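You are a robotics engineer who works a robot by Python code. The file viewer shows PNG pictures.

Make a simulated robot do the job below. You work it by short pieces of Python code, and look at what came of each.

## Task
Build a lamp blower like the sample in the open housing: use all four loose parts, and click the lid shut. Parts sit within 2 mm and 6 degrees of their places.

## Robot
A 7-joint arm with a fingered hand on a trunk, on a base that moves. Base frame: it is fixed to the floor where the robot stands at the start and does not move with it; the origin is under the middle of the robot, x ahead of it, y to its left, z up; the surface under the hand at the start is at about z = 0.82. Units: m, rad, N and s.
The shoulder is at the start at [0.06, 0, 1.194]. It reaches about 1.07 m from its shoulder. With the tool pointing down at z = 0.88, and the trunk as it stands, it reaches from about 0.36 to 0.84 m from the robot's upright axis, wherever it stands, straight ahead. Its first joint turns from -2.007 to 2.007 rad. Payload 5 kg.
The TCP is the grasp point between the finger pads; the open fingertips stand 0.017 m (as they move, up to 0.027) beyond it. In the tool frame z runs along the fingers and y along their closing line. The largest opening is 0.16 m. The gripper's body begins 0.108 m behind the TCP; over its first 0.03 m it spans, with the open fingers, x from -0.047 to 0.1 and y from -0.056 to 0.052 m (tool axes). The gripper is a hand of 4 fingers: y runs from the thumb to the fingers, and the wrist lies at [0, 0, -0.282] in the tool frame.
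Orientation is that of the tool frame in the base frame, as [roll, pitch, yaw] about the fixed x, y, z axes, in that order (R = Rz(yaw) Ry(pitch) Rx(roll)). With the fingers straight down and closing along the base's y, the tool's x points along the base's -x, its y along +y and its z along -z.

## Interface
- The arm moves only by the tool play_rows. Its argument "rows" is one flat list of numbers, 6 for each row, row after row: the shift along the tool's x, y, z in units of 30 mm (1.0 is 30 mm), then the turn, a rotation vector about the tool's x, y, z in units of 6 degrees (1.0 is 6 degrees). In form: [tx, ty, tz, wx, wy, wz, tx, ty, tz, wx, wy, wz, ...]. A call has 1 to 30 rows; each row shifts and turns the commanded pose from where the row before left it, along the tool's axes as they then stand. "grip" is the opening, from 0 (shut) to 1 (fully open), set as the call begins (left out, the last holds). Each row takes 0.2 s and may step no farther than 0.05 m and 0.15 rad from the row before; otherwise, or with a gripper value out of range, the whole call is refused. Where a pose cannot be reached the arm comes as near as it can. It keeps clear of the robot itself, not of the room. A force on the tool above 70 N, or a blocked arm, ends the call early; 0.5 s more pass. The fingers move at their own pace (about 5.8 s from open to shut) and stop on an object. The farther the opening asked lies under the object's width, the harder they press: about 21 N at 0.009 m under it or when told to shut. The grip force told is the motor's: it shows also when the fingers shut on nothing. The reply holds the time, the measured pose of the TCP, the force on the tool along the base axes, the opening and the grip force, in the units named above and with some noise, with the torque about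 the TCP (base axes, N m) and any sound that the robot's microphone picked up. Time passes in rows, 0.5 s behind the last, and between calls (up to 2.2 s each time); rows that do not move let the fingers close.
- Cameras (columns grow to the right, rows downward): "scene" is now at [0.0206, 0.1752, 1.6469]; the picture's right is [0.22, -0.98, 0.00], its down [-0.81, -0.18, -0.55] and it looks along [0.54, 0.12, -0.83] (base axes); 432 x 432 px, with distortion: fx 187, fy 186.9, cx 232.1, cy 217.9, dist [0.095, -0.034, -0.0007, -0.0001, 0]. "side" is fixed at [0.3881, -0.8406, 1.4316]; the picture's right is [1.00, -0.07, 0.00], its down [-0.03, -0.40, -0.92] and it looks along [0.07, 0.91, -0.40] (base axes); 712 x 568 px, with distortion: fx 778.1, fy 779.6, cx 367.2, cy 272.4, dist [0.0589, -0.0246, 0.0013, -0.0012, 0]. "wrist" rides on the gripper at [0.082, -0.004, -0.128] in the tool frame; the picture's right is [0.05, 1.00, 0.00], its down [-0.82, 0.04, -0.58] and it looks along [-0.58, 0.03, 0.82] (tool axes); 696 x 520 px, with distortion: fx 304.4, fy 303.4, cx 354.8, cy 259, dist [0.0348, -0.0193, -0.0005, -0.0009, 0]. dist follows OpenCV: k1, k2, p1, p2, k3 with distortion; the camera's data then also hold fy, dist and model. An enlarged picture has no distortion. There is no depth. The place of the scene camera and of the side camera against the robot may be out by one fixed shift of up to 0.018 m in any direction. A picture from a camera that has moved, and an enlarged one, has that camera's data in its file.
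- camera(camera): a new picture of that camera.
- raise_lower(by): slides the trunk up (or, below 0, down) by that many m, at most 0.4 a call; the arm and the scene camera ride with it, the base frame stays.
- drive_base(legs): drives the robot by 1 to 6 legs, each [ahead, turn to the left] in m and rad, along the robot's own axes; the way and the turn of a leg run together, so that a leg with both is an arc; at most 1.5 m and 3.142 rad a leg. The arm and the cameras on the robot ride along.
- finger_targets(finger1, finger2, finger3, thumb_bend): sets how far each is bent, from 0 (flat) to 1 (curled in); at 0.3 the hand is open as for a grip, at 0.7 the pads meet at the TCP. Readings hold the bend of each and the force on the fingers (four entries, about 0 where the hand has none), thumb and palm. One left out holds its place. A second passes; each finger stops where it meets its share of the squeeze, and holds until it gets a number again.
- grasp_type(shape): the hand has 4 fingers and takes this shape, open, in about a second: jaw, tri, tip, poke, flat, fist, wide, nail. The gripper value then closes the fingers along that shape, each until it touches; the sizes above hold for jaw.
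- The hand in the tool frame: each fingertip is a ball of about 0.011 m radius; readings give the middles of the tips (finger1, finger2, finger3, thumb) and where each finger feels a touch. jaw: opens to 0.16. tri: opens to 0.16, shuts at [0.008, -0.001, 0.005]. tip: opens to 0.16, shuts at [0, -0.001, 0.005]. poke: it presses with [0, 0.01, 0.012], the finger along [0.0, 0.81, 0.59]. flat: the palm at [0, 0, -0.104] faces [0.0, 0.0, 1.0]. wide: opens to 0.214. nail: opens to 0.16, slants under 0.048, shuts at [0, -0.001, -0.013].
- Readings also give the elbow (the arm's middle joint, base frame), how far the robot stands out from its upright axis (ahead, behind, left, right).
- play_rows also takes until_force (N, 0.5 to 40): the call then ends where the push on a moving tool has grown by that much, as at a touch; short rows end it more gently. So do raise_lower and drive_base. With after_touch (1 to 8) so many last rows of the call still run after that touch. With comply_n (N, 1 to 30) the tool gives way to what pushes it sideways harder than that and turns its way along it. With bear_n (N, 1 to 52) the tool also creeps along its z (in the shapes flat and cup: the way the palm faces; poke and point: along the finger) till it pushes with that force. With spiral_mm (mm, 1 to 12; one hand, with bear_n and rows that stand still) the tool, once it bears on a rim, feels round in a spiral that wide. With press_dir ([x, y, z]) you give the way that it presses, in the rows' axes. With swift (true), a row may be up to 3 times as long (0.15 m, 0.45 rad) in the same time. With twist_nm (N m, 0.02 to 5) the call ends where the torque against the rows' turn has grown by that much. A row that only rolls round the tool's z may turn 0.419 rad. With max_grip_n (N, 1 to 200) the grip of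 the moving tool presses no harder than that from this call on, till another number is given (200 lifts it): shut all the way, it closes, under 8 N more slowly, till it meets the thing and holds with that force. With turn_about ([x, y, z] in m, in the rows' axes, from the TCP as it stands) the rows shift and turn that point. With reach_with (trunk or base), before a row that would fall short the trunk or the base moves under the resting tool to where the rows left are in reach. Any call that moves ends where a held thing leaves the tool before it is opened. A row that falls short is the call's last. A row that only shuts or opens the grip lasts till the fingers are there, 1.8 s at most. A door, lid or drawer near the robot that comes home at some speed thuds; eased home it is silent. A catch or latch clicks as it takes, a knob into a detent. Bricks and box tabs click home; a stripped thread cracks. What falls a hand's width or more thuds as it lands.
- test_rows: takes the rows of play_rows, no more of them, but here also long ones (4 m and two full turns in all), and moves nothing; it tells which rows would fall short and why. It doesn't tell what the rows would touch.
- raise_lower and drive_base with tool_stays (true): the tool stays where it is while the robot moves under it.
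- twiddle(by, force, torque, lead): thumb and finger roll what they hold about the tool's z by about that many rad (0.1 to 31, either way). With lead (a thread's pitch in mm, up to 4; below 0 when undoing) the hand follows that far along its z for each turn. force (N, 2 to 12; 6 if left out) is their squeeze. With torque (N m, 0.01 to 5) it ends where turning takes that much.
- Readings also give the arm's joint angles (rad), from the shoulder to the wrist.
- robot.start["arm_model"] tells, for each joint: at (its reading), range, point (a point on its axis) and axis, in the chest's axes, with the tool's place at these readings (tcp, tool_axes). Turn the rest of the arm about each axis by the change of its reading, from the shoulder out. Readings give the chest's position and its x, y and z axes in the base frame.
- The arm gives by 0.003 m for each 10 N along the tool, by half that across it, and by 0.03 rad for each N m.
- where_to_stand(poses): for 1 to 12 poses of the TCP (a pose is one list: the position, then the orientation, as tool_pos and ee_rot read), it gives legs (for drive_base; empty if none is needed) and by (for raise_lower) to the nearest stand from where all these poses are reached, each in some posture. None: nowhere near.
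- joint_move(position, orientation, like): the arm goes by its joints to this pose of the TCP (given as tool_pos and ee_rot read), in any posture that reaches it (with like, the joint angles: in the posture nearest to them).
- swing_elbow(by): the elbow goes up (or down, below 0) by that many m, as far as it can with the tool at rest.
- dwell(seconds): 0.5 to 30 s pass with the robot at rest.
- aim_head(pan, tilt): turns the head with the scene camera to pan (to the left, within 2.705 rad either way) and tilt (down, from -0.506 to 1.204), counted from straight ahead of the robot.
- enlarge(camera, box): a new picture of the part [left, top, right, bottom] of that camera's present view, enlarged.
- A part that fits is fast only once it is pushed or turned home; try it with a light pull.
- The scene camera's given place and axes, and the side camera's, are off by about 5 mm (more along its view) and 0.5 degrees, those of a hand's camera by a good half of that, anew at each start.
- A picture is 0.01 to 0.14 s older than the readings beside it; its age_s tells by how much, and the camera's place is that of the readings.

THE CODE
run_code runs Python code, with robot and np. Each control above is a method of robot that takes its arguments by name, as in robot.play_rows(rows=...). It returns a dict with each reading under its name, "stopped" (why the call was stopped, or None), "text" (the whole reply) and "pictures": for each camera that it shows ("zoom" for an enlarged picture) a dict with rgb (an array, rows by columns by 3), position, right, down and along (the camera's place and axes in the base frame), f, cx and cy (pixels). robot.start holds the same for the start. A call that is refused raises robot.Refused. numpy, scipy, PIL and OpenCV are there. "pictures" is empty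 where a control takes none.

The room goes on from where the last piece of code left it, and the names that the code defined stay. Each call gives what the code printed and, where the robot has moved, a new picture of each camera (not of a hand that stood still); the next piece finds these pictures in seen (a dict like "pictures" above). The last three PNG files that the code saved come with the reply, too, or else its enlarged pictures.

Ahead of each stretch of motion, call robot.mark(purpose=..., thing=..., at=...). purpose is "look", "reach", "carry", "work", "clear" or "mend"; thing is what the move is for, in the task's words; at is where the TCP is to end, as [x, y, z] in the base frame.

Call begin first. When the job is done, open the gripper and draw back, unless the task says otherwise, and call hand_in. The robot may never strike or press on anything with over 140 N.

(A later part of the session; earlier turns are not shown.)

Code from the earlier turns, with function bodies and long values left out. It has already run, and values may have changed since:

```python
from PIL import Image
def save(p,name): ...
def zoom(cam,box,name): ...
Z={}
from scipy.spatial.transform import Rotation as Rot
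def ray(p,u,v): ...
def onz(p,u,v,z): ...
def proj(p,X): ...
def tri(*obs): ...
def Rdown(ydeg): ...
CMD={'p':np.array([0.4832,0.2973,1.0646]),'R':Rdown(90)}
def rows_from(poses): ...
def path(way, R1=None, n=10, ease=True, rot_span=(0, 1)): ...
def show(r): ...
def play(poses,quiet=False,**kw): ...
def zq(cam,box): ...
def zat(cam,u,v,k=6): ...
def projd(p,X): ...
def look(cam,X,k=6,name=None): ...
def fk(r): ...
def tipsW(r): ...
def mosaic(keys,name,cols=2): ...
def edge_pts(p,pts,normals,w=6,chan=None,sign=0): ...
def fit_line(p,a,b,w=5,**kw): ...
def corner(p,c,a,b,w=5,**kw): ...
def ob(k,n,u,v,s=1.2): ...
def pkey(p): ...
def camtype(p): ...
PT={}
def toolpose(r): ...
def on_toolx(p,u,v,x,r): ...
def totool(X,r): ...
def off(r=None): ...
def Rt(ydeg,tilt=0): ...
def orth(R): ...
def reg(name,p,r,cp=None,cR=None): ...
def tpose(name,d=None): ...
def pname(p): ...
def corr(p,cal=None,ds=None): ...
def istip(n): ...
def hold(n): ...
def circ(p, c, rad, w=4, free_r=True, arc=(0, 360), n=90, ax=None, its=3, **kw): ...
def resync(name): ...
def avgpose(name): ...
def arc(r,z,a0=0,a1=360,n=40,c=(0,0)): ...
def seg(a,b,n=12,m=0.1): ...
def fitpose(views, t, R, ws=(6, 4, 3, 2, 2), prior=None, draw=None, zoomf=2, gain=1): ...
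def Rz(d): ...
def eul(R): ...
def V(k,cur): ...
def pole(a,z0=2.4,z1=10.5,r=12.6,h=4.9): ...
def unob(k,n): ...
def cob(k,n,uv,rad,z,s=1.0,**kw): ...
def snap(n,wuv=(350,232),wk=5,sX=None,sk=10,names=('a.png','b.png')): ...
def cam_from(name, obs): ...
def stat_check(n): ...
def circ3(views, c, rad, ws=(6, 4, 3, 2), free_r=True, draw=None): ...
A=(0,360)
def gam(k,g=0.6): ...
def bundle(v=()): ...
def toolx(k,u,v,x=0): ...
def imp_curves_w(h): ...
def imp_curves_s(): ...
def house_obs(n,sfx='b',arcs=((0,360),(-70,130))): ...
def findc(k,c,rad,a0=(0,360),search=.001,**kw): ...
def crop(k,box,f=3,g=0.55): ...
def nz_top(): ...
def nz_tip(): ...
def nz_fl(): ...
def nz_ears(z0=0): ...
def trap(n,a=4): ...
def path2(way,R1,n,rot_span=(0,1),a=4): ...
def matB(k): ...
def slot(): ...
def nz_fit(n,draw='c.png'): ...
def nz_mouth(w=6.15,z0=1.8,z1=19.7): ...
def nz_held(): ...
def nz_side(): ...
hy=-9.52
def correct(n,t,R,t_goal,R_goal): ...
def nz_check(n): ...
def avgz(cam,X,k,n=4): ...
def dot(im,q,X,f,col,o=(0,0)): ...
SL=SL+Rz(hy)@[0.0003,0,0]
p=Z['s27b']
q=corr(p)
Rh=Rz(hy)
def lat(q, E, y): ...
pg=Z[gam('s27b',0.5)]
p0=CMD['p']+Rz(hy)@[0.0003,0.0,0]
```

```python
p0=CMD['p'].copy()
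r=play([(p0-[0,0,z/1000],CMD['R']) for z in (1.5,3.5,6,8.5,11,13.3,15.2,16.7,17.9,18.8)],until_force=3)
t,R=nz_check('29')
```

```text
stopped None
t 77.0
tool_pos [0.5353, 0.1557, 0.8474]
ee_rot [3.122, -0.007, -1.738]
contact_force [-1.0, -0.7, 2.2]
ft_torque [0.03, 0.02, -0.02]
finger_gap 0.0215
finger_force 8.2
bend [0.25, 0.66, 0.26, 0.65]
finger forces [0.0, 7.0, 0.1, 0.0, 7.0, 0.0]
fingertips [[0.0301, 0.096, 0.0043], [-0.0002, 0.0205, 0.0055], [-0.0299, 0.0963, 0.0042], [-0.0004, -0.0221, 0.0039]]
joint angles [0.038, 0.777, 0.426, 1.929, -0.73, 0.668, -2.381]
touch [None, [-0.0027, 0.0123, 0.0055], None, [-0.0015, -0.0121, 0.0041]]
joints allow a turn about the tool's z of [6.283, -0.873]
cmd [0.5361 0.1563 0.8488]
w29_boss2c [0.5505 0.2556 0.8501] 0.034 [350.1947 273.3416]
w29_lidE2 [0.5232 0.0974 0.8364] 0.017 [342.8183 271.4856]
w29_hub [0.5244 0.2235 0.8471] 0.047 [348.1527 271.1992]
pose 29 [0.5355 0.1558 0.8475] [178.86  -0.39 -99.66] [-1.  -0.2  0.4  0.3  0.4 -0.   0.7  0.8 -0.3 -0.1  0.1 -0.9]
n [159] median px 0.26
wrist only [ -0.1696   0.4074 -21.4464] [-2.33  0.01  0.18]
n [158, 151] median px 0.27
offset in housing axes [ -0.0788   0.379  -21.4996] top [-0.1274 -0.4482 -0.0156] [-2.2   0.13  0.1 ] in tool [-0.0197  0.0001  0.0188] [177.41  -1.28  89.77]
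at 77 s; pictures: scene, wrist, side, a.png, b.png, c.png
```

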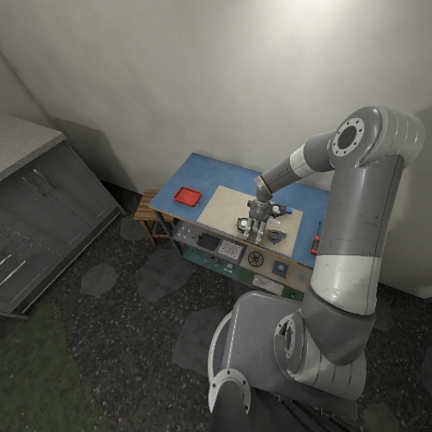

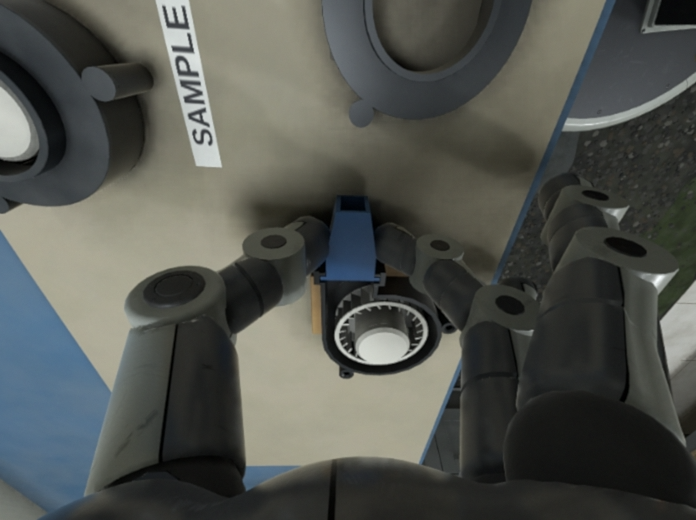

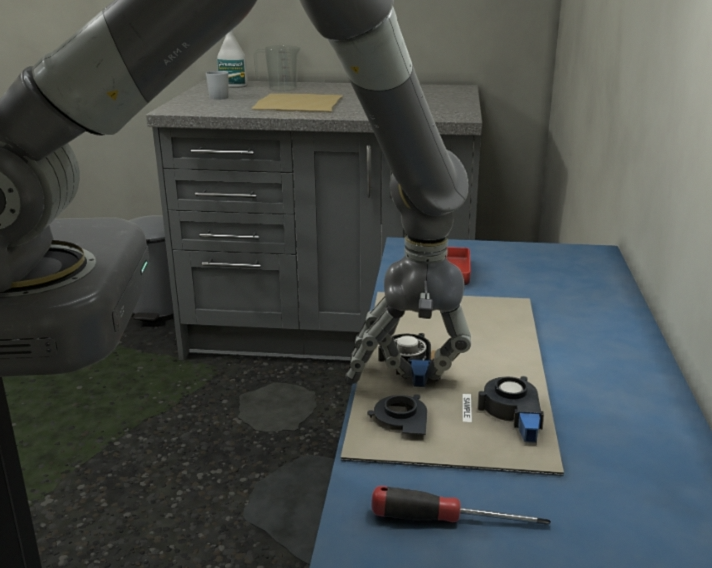

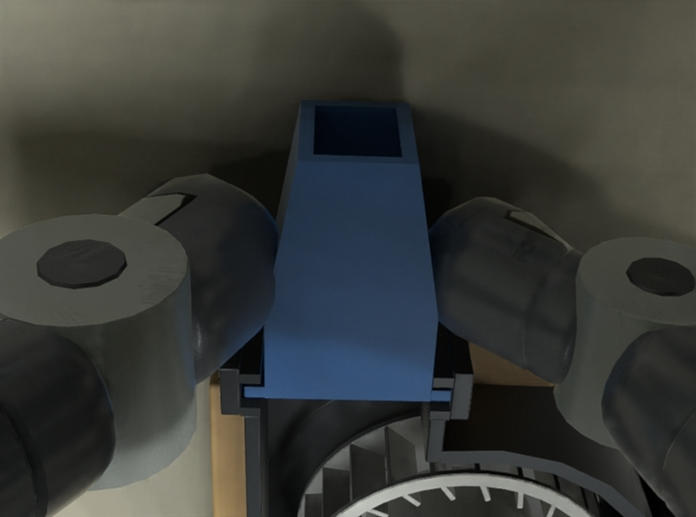

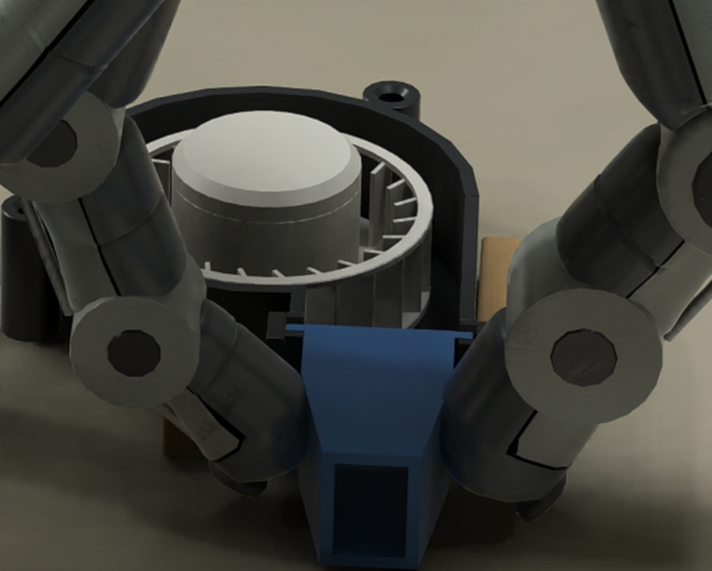

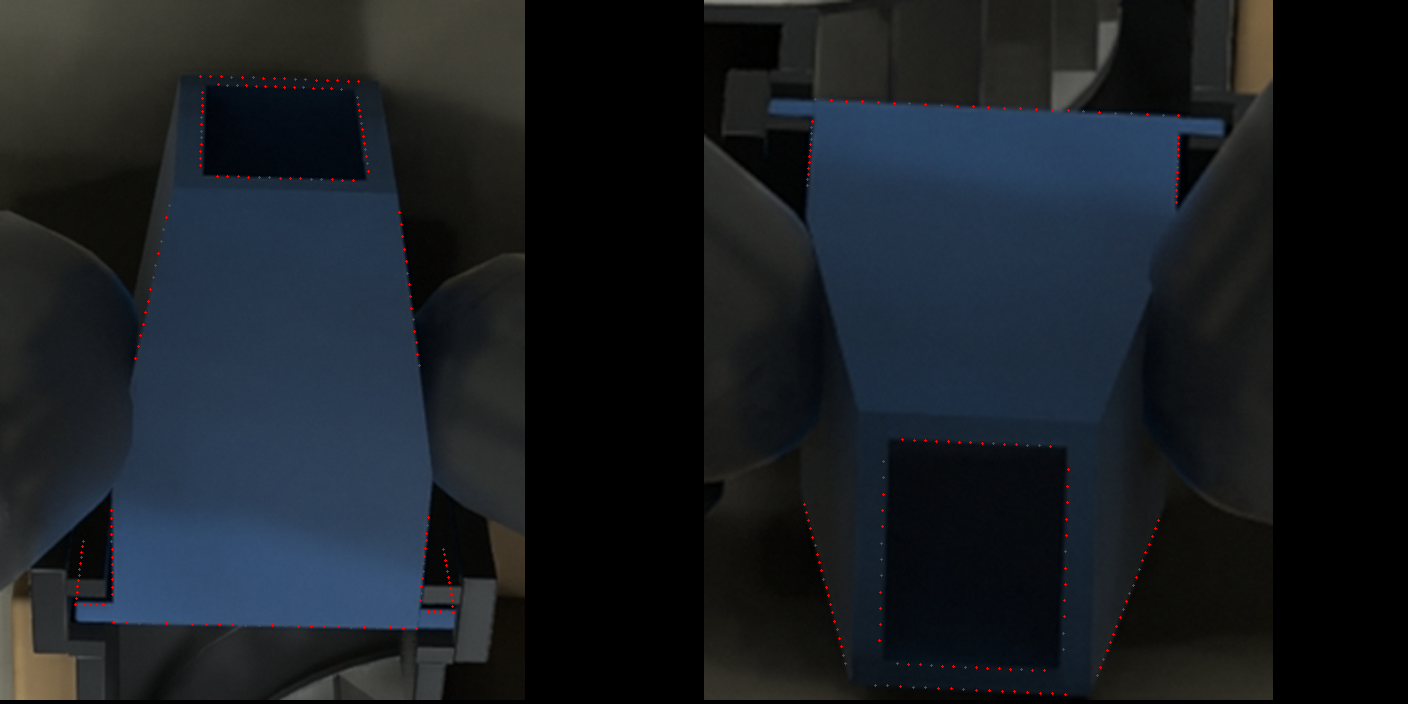

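```python
e1,e2=PT['lidE1'],PT['lidE2']; b1,b2=PT['boss1c'],PT['boss2c']
print(np.linalg.norm(e2-e1),np.linalg.norm(b2-b1))
ang=lambda d:np.degrees(np.arctan2(d[1],d[0]))
ly=hy+ang(e2-e1)-ang(b2-b1); LC=(e1+e2)/2+Rz(ly-hy)@(np.r_[PT['shr'][:2],b1[2]]-(b1+b2)/2); print(ly,LC)
circ3([('w_lid',A),('s_lid',A)],LC+[0,0,.008],.0193,ws=(5,3,2))
circ3([('w_lid',(0,100)),('s_lid',(0,180))],LC,.037,ws=(4,3,2))
G=LC+Rz(ly)@[0.0002,0.0042,0]
R1=Rt(ly+176.2)
tgt=np.r_[G[:2],0.868]+[0.0004,0.0006,0.0012]
p0=CMD['p'].copy()
robot.mark(purpose='clear',thing='nozzle',at=[0.5355,0.1555,0.86])
r=play(hold(1),grip=0.21,quiet=True);print(r['finger_gap'],r['t'])
robot.mark(purpose='reach',thing='lid',at=[float(G[0]),float(G[1]),0.8445])
r=play(path([p0+[0,0,0.04],p0+[0,0,0.075],tgt+[0,0,0.04],tgt],R1,n=15,rot_span=(0.2,0.9)),grip=0.54)
snap('30',(350,215),2.2,LC,7)
Z['s30h']=look('side',SL+[-.01,.02,-.008],7);save(Z['s30h'],'c.png')
```

```text
0.07679455692601396 0.07650971612821098
-10.011850911437172 [0.4968 0.066  0.8365]
circle [0.4967 0.0659 0.8454] r 19.88 px 0.11 [60, 60]
circle [0.4968 0.0659 0.8363] r 36.81 px 0.26 [57, 58]
0.0337 78.5
stopped None
t 81.9
tool_pos [0.4963, 0.0701, 0.867]
ee_rot [3.136, 0.002, -1.809]
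contact_force [-0.1, 0.9, -0.6]
ft_torque [0.02, 0.0, -0.02]
finger_gap 0.085
finger_force 0.1
bend [0.02, 0.49, 0.02, 0.49]
finger forces [0.0, 0.1, 0.0, 0.0, 0.0, 0.0]
fingertips [[0.0305, 0.1241, -0.0147], [-0.0001, 0.0534, 0.0067], [-0.0303, 0.1234, -0.0143], [-0.0002, -0.0547, 0.0045]]
joint angles [0.218, 0.641, 0.426, 2.135, -0.7, 0.552, -2.407]
joints allow a turn about the tool's z of [6.283, -0.873]
cmd [0.4981 0.0707 0.8692]
at 82 s; pictures: scene, wrist, side, a.png, b.png, c.png
```

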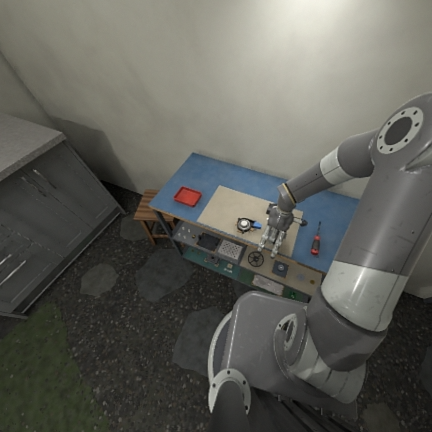

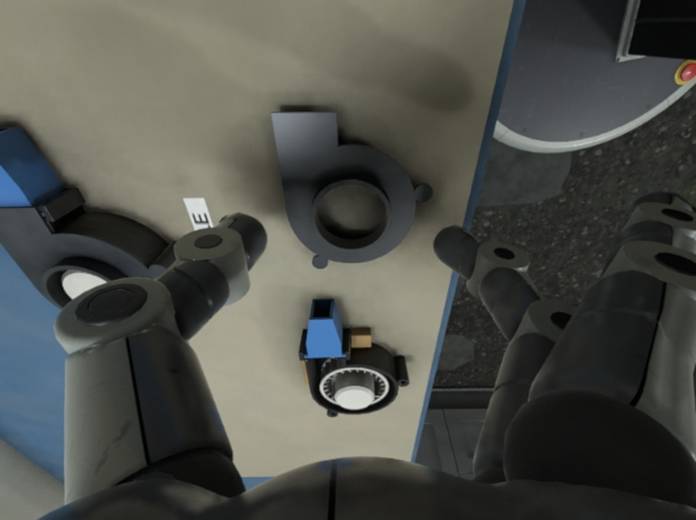

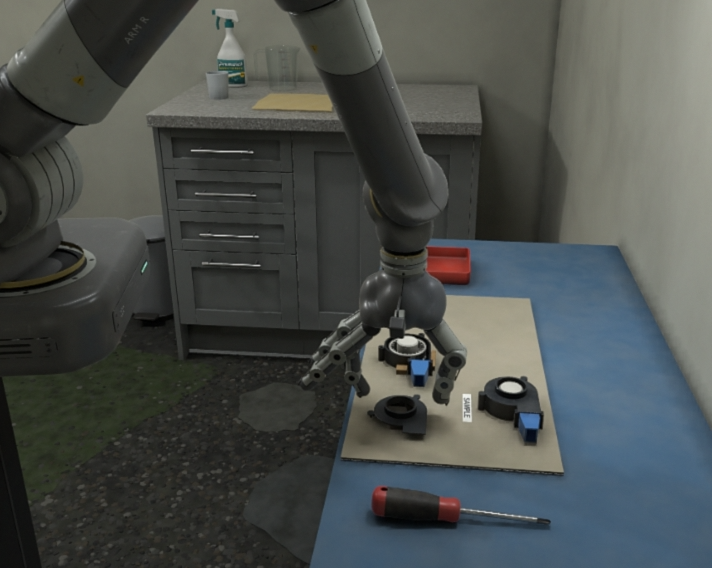

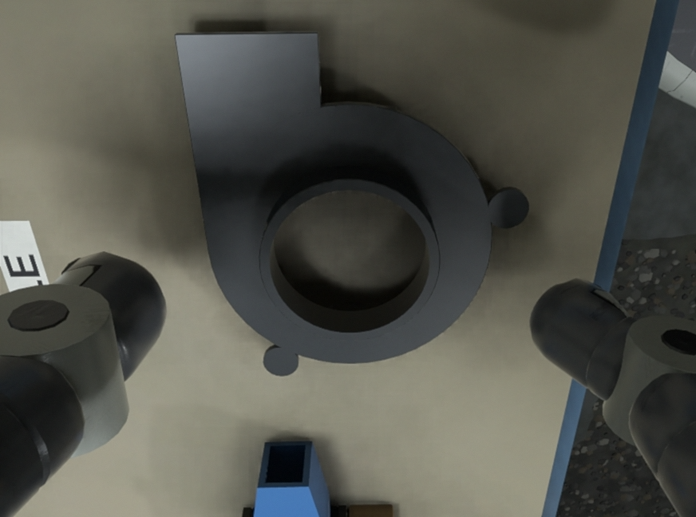

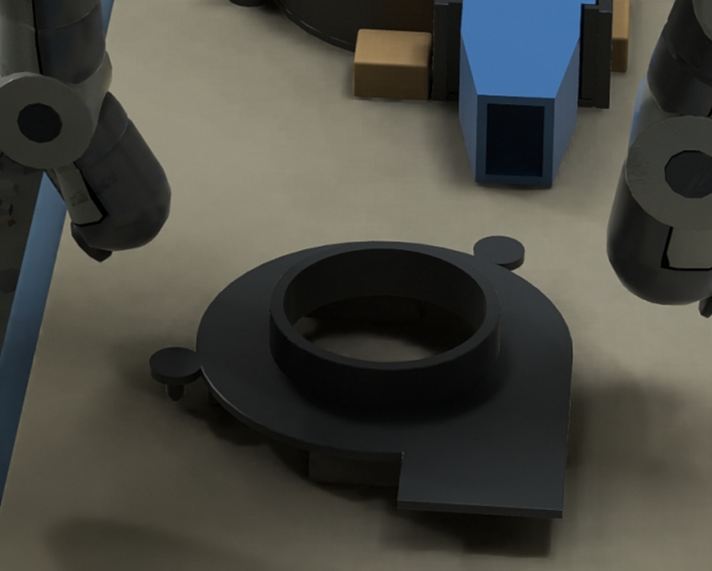

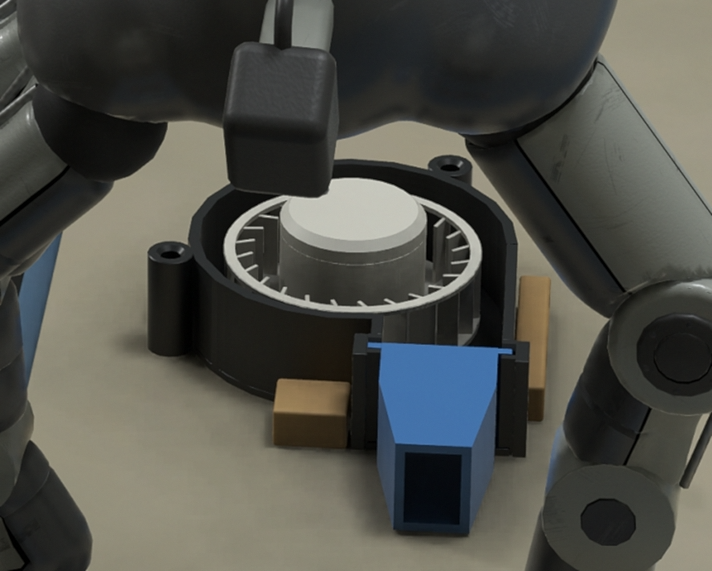

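```python
for n in ['lidE1','lidE2','boss1c','boss2c']: Z['w30_'+n]=look('wrist',PT[n])
Z['w30_hub']=look('wrist',PT['shr'],6)
cam_from('30',[('w30_lidE1','lidE1',*findc('w30_lidE1',PT['lidE1'],.00518,(70,220),sign=1),2),('w30_lidE2','lidE2',*findc('w30_lidE2',PT['lidE2'],.00518,(-20,160),sign=1),1),('w30_hub','shr',*findc('w30_hub',PT['shr'],.02893,sign=-1),1.5)])
LC=np.array([0.49675,0.0659,0.8364])
loc=lambda X:(Rz(ly).T@(X-LC)*1000)
E1,E2,C1,C2=[loc(PT[n]) for n in ['lidE1','lidE2','lidC1','lidC2']];print(E1,E2,C1,C2)
print([Rz(hy).T@(PT[b]-PT['shr'])*1000 for b in ('boss1c','boss2c')])
def lid_w(): return [arc(19.88,9,0,360,70),arc(36.85,0,72,160,30),arc(36.85,0,15,50,12),arc(5.18,0,70,200,14,E1[:2]),arc(5.18,0,-10,160,16,E2[:2]),seg((C1[0],C1[1],0),(C2[0],C2[1],0),16),seg((C2[0],C2[1],0),(36.8,-15,0),16)]
def lid_s(): return [arc(19.88,9,0,360,70),arc(5.18,0,70,180,14,E1[:2]),arc(5.18,0,0,160,16,E2[:2]),seg((C1[0],C1[1],0),(C2[0],C2[1],0),16),seg((C2[0],C2[1],0),(36.8,-20,0),16)]
t,R=fitpose([V('w30',lid_w()),V('s30',lid_s())],LC,Rz(ly),ws=(4,3,2),draw='c.png',gain=1.6);print(t,eul(R))
tt,RR=tpose('30');print(RR.T@(t-tt),RR.T@(PT['lidE1']-tt),eul(RR))
print(toolx('w30',165,304),toolx('w30',530,320))
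```

```text
w30_lidE1 [0.4557 0.0622 0.8365] 0.023 [315.462  279.5482]
w30_lidE2 [0.5237 0.0974 0.8364] 0.0 [321.7175 276.742 ]
w30_hub [0.525  0.2237 0.8471] 0.057 [331.8191 272.3021]
pose 30 [0.4979 0.0704 0.8672] [ 179.76    0.16 -103.58] [ 0.5 -0.7 -0.1  0.9 -0.2 -0.9 -0.5  0.5  0.2 -0.4 -0.   0.1]
[-40.1288 -10.7245   0.052 ] [20.756  36.0777  0.0447] [  6.0215 -51.6951  -0.0139] [ 36.7941 -51.7409   0.0269]
[array([-40.0529, -10.7941,   3.0156]), array([20.6061, 35.8345,  2.982 ])]
n [174, 132] median px 0.25
[0.4968 0.0659 0.8363] [  0.01   0.16 -10.03]
[ 0.0046 -0.0001  0.0309] [0.0179 0.0393 0.0308] [ 179.76    0.16 -103.58]
[ 0.     -0.043   0.0076] [0.     0.0433 0.0073]
at 82 s; pictures: c.png
```

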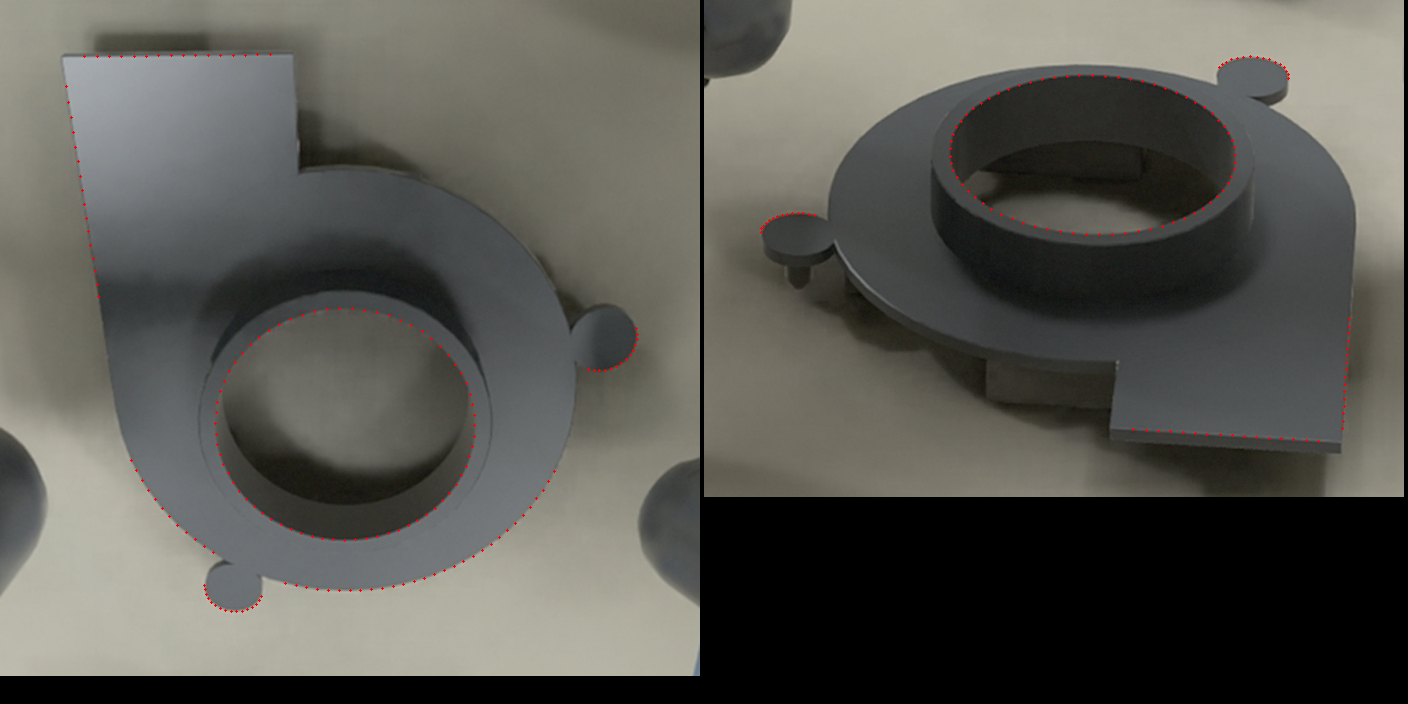

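```python
R1=Rt(ly+176.2,-0.5)
tgt=CMD['p']+RR@[0.0012,-0.0003,0]-[0,0,0.0229]
ps=path([tgt+[0,0,0.012],tgt+[0,0,0.003]],R1,n=5,ease=False)+[(tgt+[0,0,z],R1) for z in (0.001,0)]
r=play(ps,grip=0.505,until_force=3)
snap('31',(350,225),2.2,LC,6)
```

```text
stopped None
t 83.6
tool_pos [0.4976, 0.0678, 0.8445]
ee_rot [3.136, 0.002, -1.809]
contact_force [0.3, 0.0, -0.2]
ft_torque [0.02, 0.02, -0.02]
finger_gap 0.0806
finger_force 0.1
bend [0.01, 0.5, 0.03, 0.5]
finger forces [0.1, 0.0, 0.0, 0.1, 0.0, 0.0]
fingertips [[0.0302, 0.1257, -0.0157], [-0.0002, 0.0515, 0.0063], [-0.0302, 0.122, -0.0114], [-0.0005, -0.0528, 0.0042]]
joint angles [0.19, 0.688, 0.386, 2.128, -0.724, 0.501, -2.363]
joints allow a turn about the tool's z of [6.283, -0.873]
cmd [0.4982 0.0695 0.8463]
at 84 s; pictures: scene, wrist, side, a.png, b.png
```

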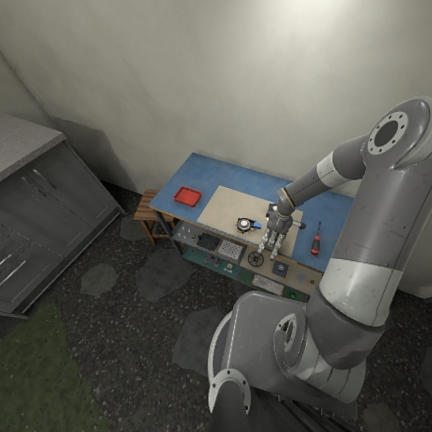

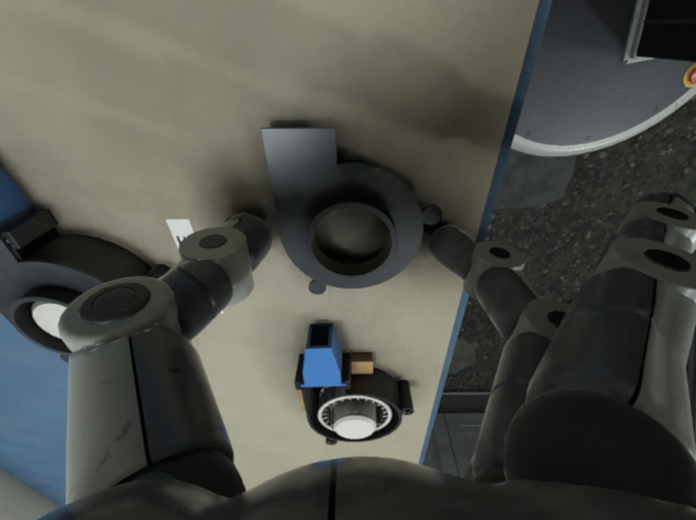

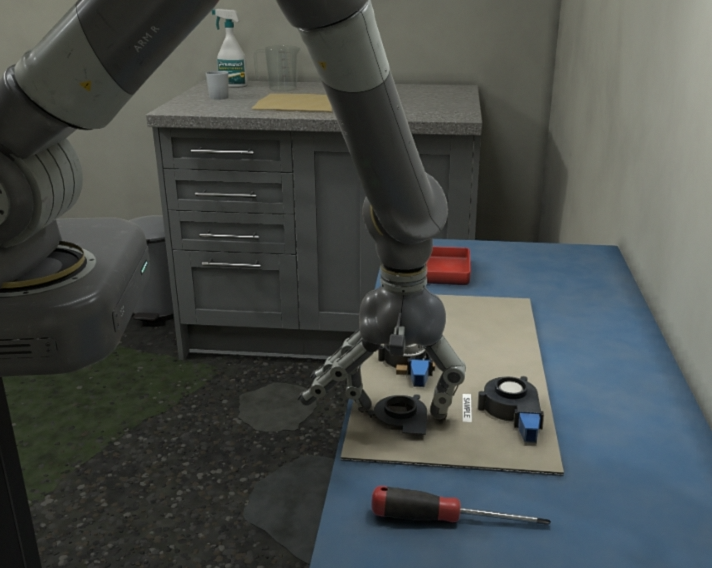

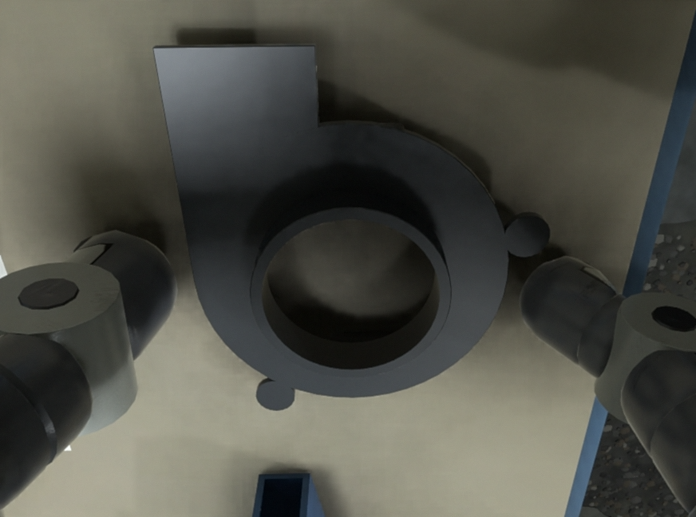

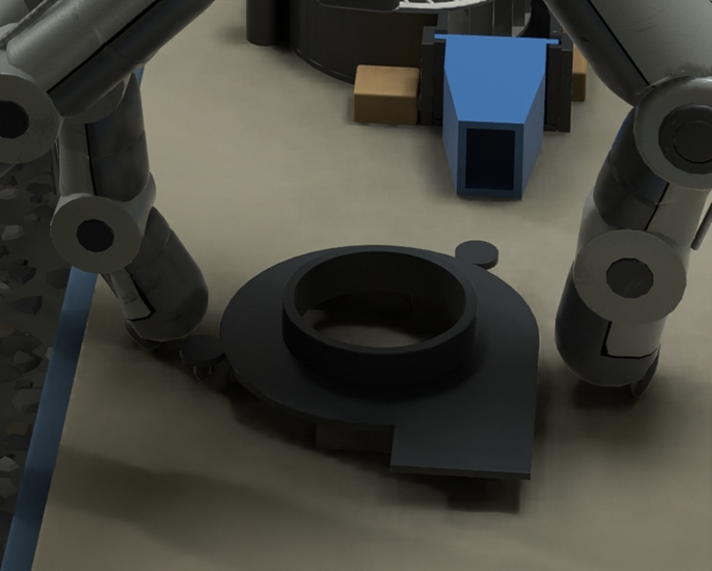

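```python
p0=CMD['p']-[0,0,0.0008]
r=play([(p0,CMD['R'])]*3,grip=0.0,max_grip_n=5)
snap('32',(350,225),2.2,LC,6)
```

```text
stopped None
t 85.4
tool_pos [0.4975, 0.0678, 0.8442]
ee_rot [3.138, 0.002, -1.809]
contact_force [0.3, -0.5, 2.0]
ft_torque [-0.03, -0.06, 0.02]
finger_gap 0.0682
finger_force 4.8
bend [0.15, 0.53, 0.15, 0.53]
finger forces [0.0, 4.5, 0.1, 0.0, 4.7, 0.0]
fingertips [[0.0301, 0.1072, -0.0013], [-0.0002, 0.0445, 0.006], [-0.0302, 0.1081, -0.0012], [0.0001, -0.046, 0.0044]]
joint angles [0.188, 0.689, 0.384, 2.128, -0.726, 0.497, -2.361]
mean force [-0.02, -0.05, 2.31]
touch [None, [-0.0004, 0.0365, 0.0085], None, [0.0009, -0.0379, 0.0095]]
joints allow a turn about the tool's z of [6.283, -0.873]
cmd [0.4982 0.0695 0.8455]
at 85 s; pictures: scene, wrist, side, a.png, b.png
```

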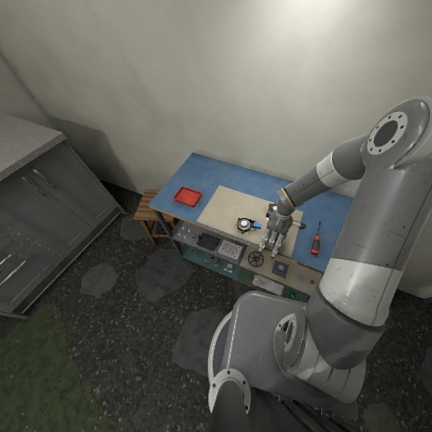

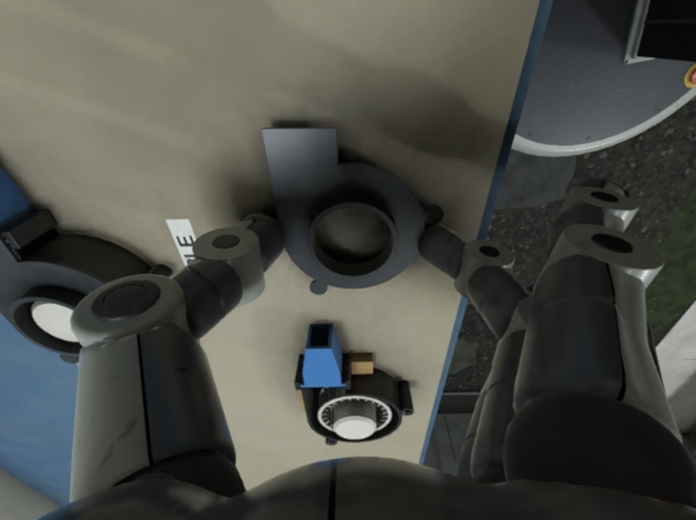

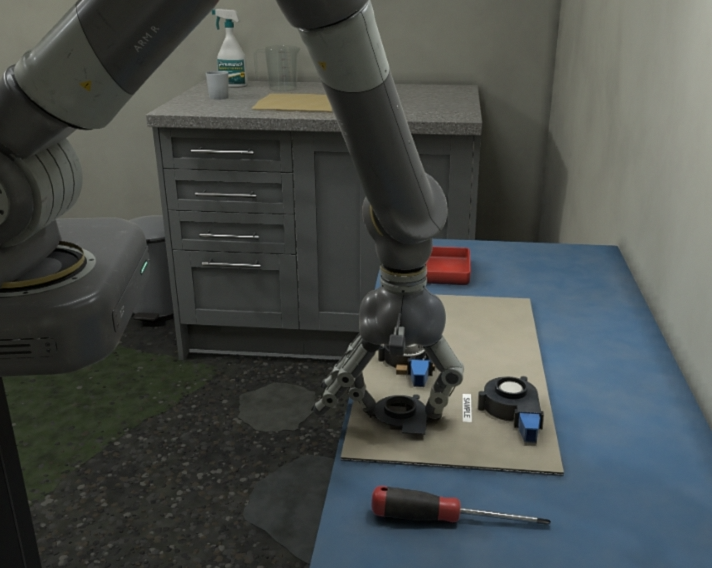

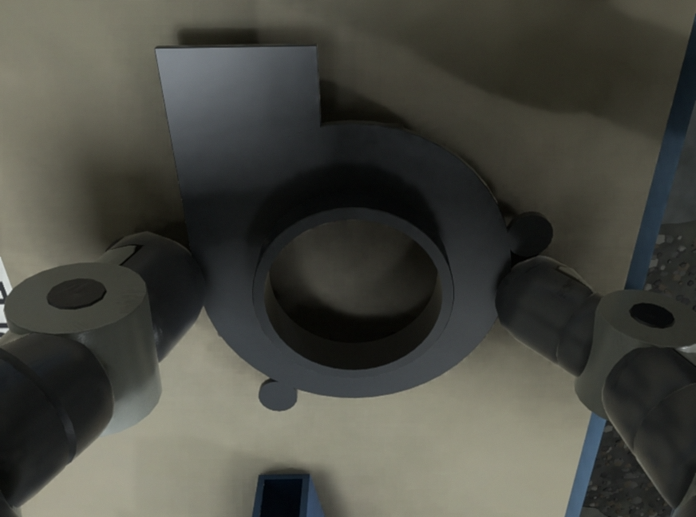

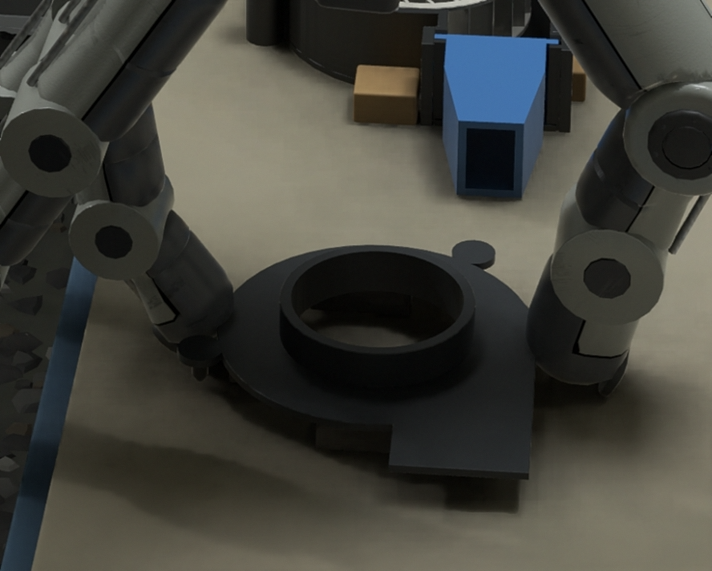

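```python
robot.mark(purpose='carry',thing='lid',at=[0.5255,0.227,0.861])
def lid_fit(n,LHt,LHR,draw='c.png',ws=(8,6,4,3,2),side=True):
    tt,RR=tpose(n)
    t,R=fitpose([V('w'+n,lid_w())]+([V('s'+n,lid_s())] if side else []),tt+RR@LHt,RR@LHR,ws=ws,draw=draw,gain=1.6)
    print('lid',t,eul(R),'in tool',RR.T@(t-tt),eul(RR.T@R)); return t,R,RR.T@(t-tt),RR.T@R
tt,RR=tpose('32')
t,R,LHt,LHR=lid_fit('32',RR.T@(LC-[0.0006,0,0]-tt),RR.T@Rz(ly))
p0=CMD['p'].copy()
r=play([(p0+[0,0,z],CMD['R']) for z in (0.0015,0.004,0.006)],max_grip_n=4)
snap('33',(350,225),2.2,LC,6)
t,R,LHt,LHR=lid_fit('33',LHt,LHR)
```

```text
n [171, 131] median px 0.63
lid [0.4961 0.0654 0.8364] [-0.49  0.29 -9.93] in tool [0.0031 0.001  0.0073] [179.36  -0.13 -93.67]
stopped None
t 86.3
tool_pos [0.4969, 0.0699, 0.8488]
ee_rot [3.138, 0.002, -1.809]
contact_force [0.1, 0.6, -0.8]
ft_torque [0.0, 0.02, 0.03]
finger_gap 0.0674
finger_force 3.7
bend [0.14, 0.53, 0.13, 0.53]
finger forces [0.1, 3.2, 0.0, 0.0, 2.9, 0.0]
fingertips [[0.03, 0.1077, -0.0012], [-0.0002, 0.0445, 0.006], [-0.0295, 0.1096, -0.0027], [0.0001, -0.046, 0.0044]]
joint angles [0.195, 0.677, 0.394, 2.131, -0.721, 0.511, -2.37]
touch [None, [-0.0013, 0.0374, 0.0105], None, [0.0007, -0.0359, 0.0094]]
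joints allow a turn about the tool's z of [6.283, -0.873]
cmd [0.4982 0.0695 0.8515]
n [171, 128] median px 0.51
lid [0.496  0.0668 0.8401] [ 1.17 -0.3  -9.98] in tool [0.0029 0.0011 0.0088] [-179.      0.5   -93.62]
at 86 s; pictures: scene, wrist, side, a.png, b.png, c.png
```

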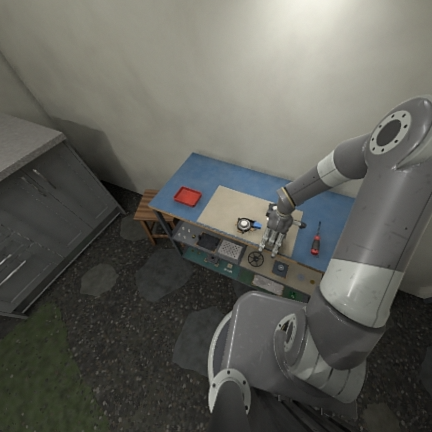

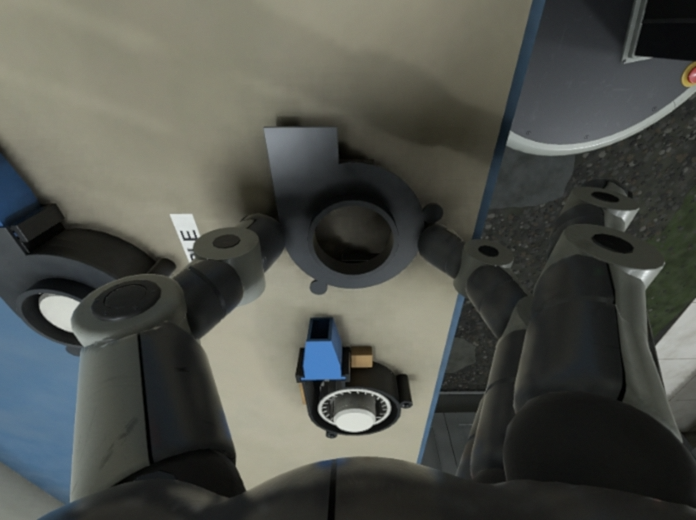

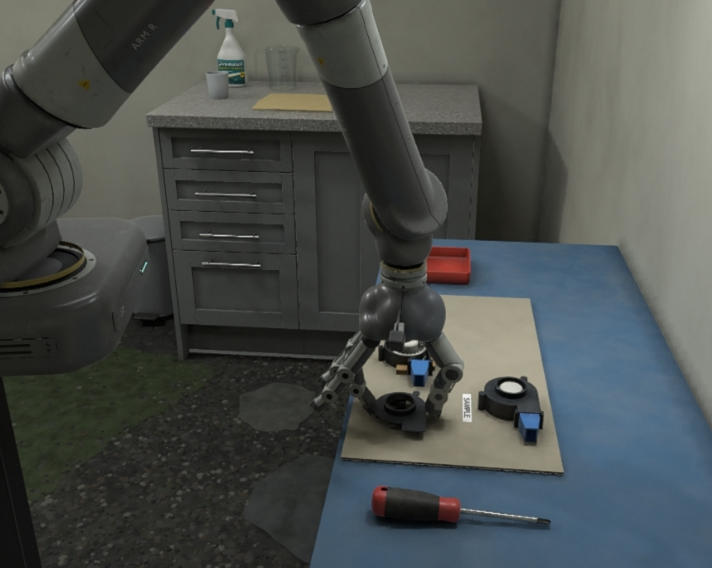

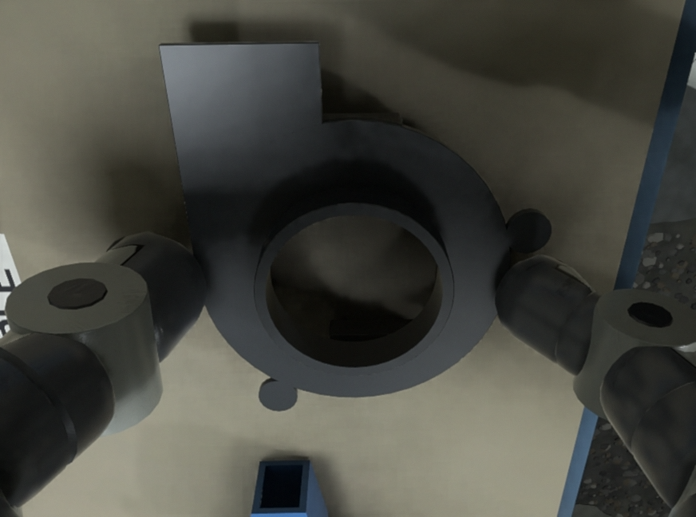

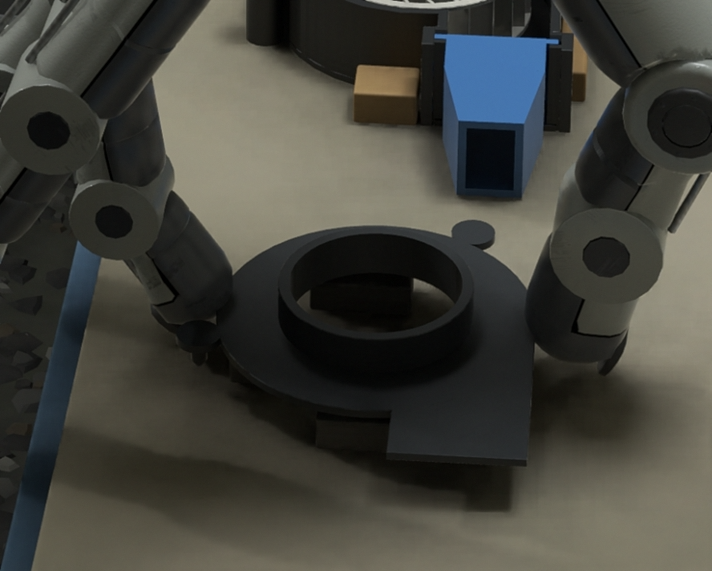

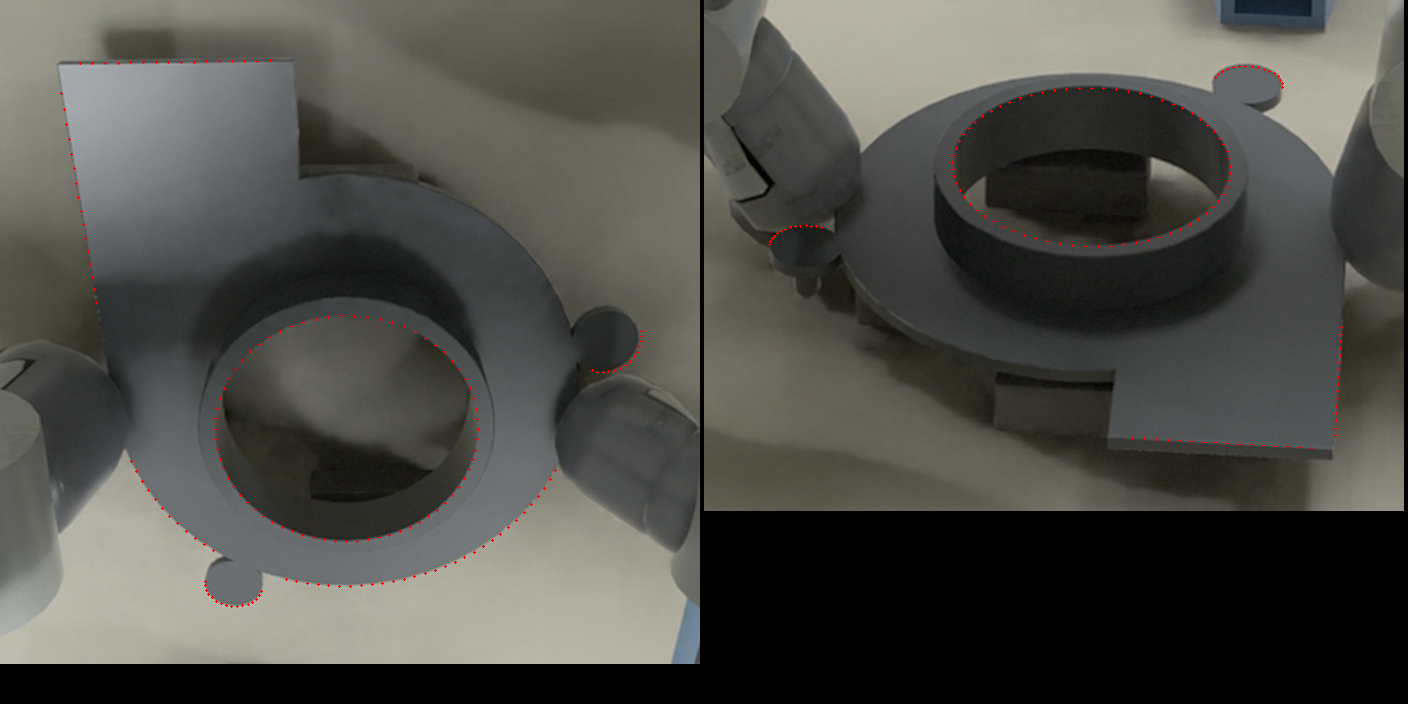

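```python
_,_,a1,b1=lid_fit('33',LHt,LHR,side=False,draw=None)
p0=CMD['p'].copy()
r=play([(p0+[0,0,z],CMD['R']) for z in (0.0015,0.003,0.004)])
snap('34',(350,225),2.2,LC,6)
_,_,a2,b2=lid_fit('34',LHt,LHR,side=False,draw=None);print((a2-a1)*1000)
```

```text
n [171] median px 0.23
lid [0.4961 0.0671 0.8394] [  1.36  -0.45 -10.1 ] in tool [0.0026 0.001  0.0095] [-178.81    0.64  -93.5 ]
stopped None
t 87.3
tool_pos [0.497, 0.0688, 0.8532]
ee_rot [3.138, 0.004, -1.809]
contact_force [0.2, -0.2, -0.5]
ft_torque [0.04, 0.01, -0.01]
finger_gap 0.0678
finger_force 4.1
bend [0.15, 0.53, 0.15, 0.53]
finger forces [0.1, 3.1, 0.0, 0.0, 3.0, 0.1]
fingertips [[0.0301, 0.1065, -0.0005], [-0.0002, 0.0445, 0.006], [-0.0302, 0.108, -0.0015], [0.0001, -0.046, 0.0044]]
joint angles [0.202, 0.67, 0.403, 2.131, -0.717, 0.52, -2.379]
touch [None, [-0.0008, 0.0365, 0.0094], None, [0.0007, -0.036, 0.0087]]
joints allow a turn about the tool's z of [6.283, -0.873]
cmd [0.4982 0.0695 0.8555]
n [174] median px 0.22
lid [0.496  0.0664 0.8438] [  1.42  -0.77 -10.13] in tool [0.0026 0.0011 0.0094] [-178.81    0.94  -93.51]
[-0.0068  0.0574 -0.1192]
at 87 s; pictures: scene, wrist, side, a.png, b.png
```

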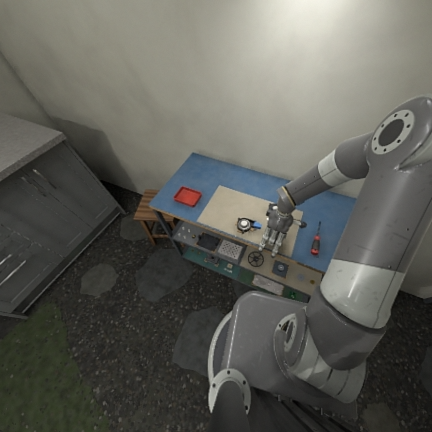

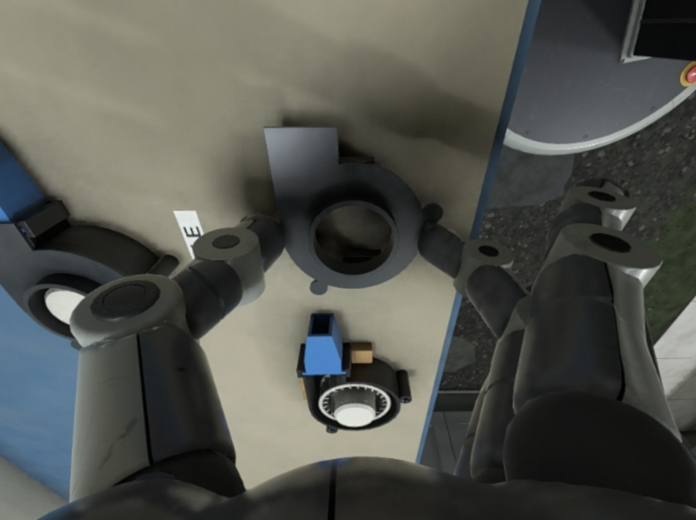

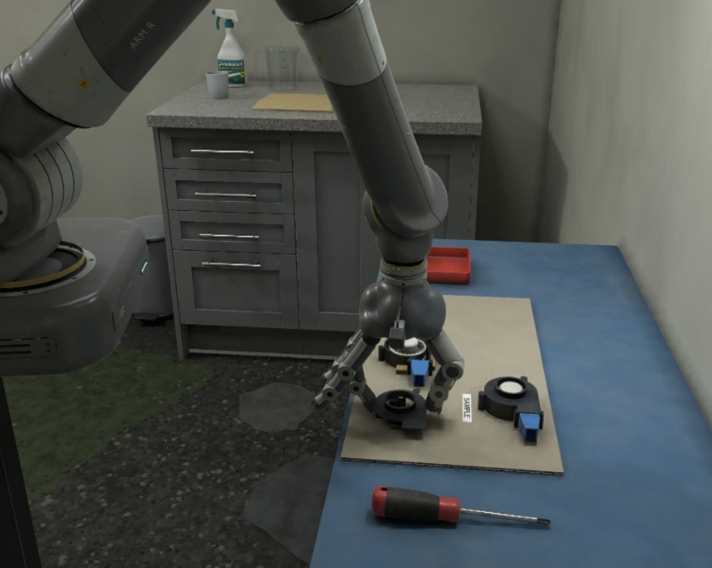

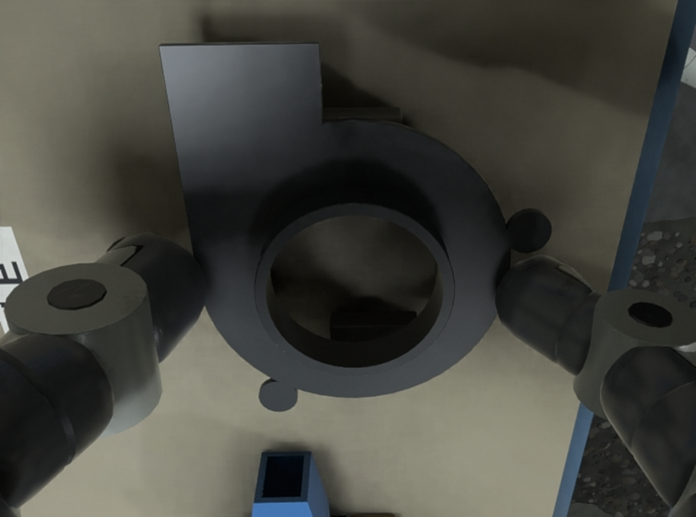

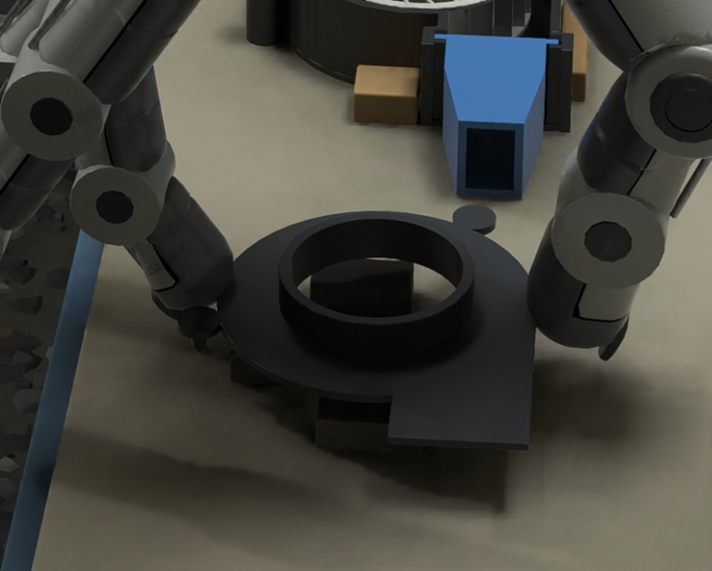

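```python
t,R,LHt,LHR=lid_fit('34',LHt,LHR,draw=None)
HC=np.r_[PT['shr'][:2],0.8630]
tgt,R1=correct('34',t,R,HC,Rz(hy))
p0=CMD['p'].copy()
ps=path([p0+[0,0,0.03],p0+[0,0,0.055],tgt+[0,0,0.025],tgt+[0,0,0.02],tgt+[0,0,0.012],tgt],R1,n=21)
print(np.array([q-tgt for q,_ in ps])*1000)
r=play(ps)
snap('35',(350,225),2.2,HC-[0,0,.012],6)
t,R,LHt,LHR=lid_fit('35',LHt,LHR)
```

```text
n [174, 131] median px 0.53
lid [0.4959 0.066  0.8446] [ 1.15 -0.55 -9.91] in tool [0.003  0.0011 0.0085] [-179.08    0.72  -93.73]
[[ -28.952  -157.8513  -17.2219]
 [ -28.9443 -157.8094  -13.9942]
 [ -28.8668 -157.3869   -8.715 ]
 [ -28.5082 -155.4318   -1.7648]
 [ -27.5566 -150.2436    5.513 ]
 [ -25.9798 -141.6463   11.5065]
 [ -23.9727 -130.7034   15.9252]
 [ -21.6854 -118.2327   19.0747]
 [ -19.2155 -104.7665   21.2282]
 [ -16.6393  -90.7206   22.5691]
 [ -14.0251  -76.4675   23.2203]
 [ -11.4375  -62.3593   23.2669]
 [  -8.9385  -48.7345   22.7647]
 [  -6.5881  -35.9195   21.7391]
 [  -4.4448  -24.234    20.1693]
 [  -2.57    -14.0123   17.9365]
 [  -1.0545   -5.7492   14.6484]
 [  -0.1666   -0.9085    9.5072]
 [  -0.0062   -0.0339    4.3118]
 [  -0.       -0.0001    1.0841]
 [   0.        0.        0.    ]]
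stopped None
t 91.8
tool_pos [0.5274, 0.2243, 0.8724]
ee_rot [3.127, -0.013, -1.808]
contact_force [-0.8, 0.0, -0.1]
ft_torque [0.02, 0.0, 0.04]
finger_gap 0.0678
finger_force 3.8
bend [0.15, 0.53, 0.15, 0.53]
finger forces [0.0, 2.9, 0.0, 0.0, 2.9, 0.0]
fingertips [[0.0301, 0.1065, -0.0005], [-0.0002, 0.0445, 0.006], [-0.0302, 0.108, -0.0015], [0.0001, -0.046, 0.0044]]
joint angles [-0.096, 0.752, 0.442, 1.876, -0.705, 0.754, -2.246]
touch [None, [-0.0013, 0.0367, 0.0106], None, [-0.0006, -0.0361, 0.0089]]
joints allow a turn about the tool's z of [6.283, -0.873]
cmd [0.5271 0.2274 0.8738]
n [171, 130] median px 0.52
lid [0.5249 0.2224 0.8635] [ 0.32  0.24 -9.73] in tool [0.0031 0.0012 0.0084] [-178.96    0.65  -93.86]
at 92 s; pictures: scene, wrist, side, a.png, b.png, c.png
```

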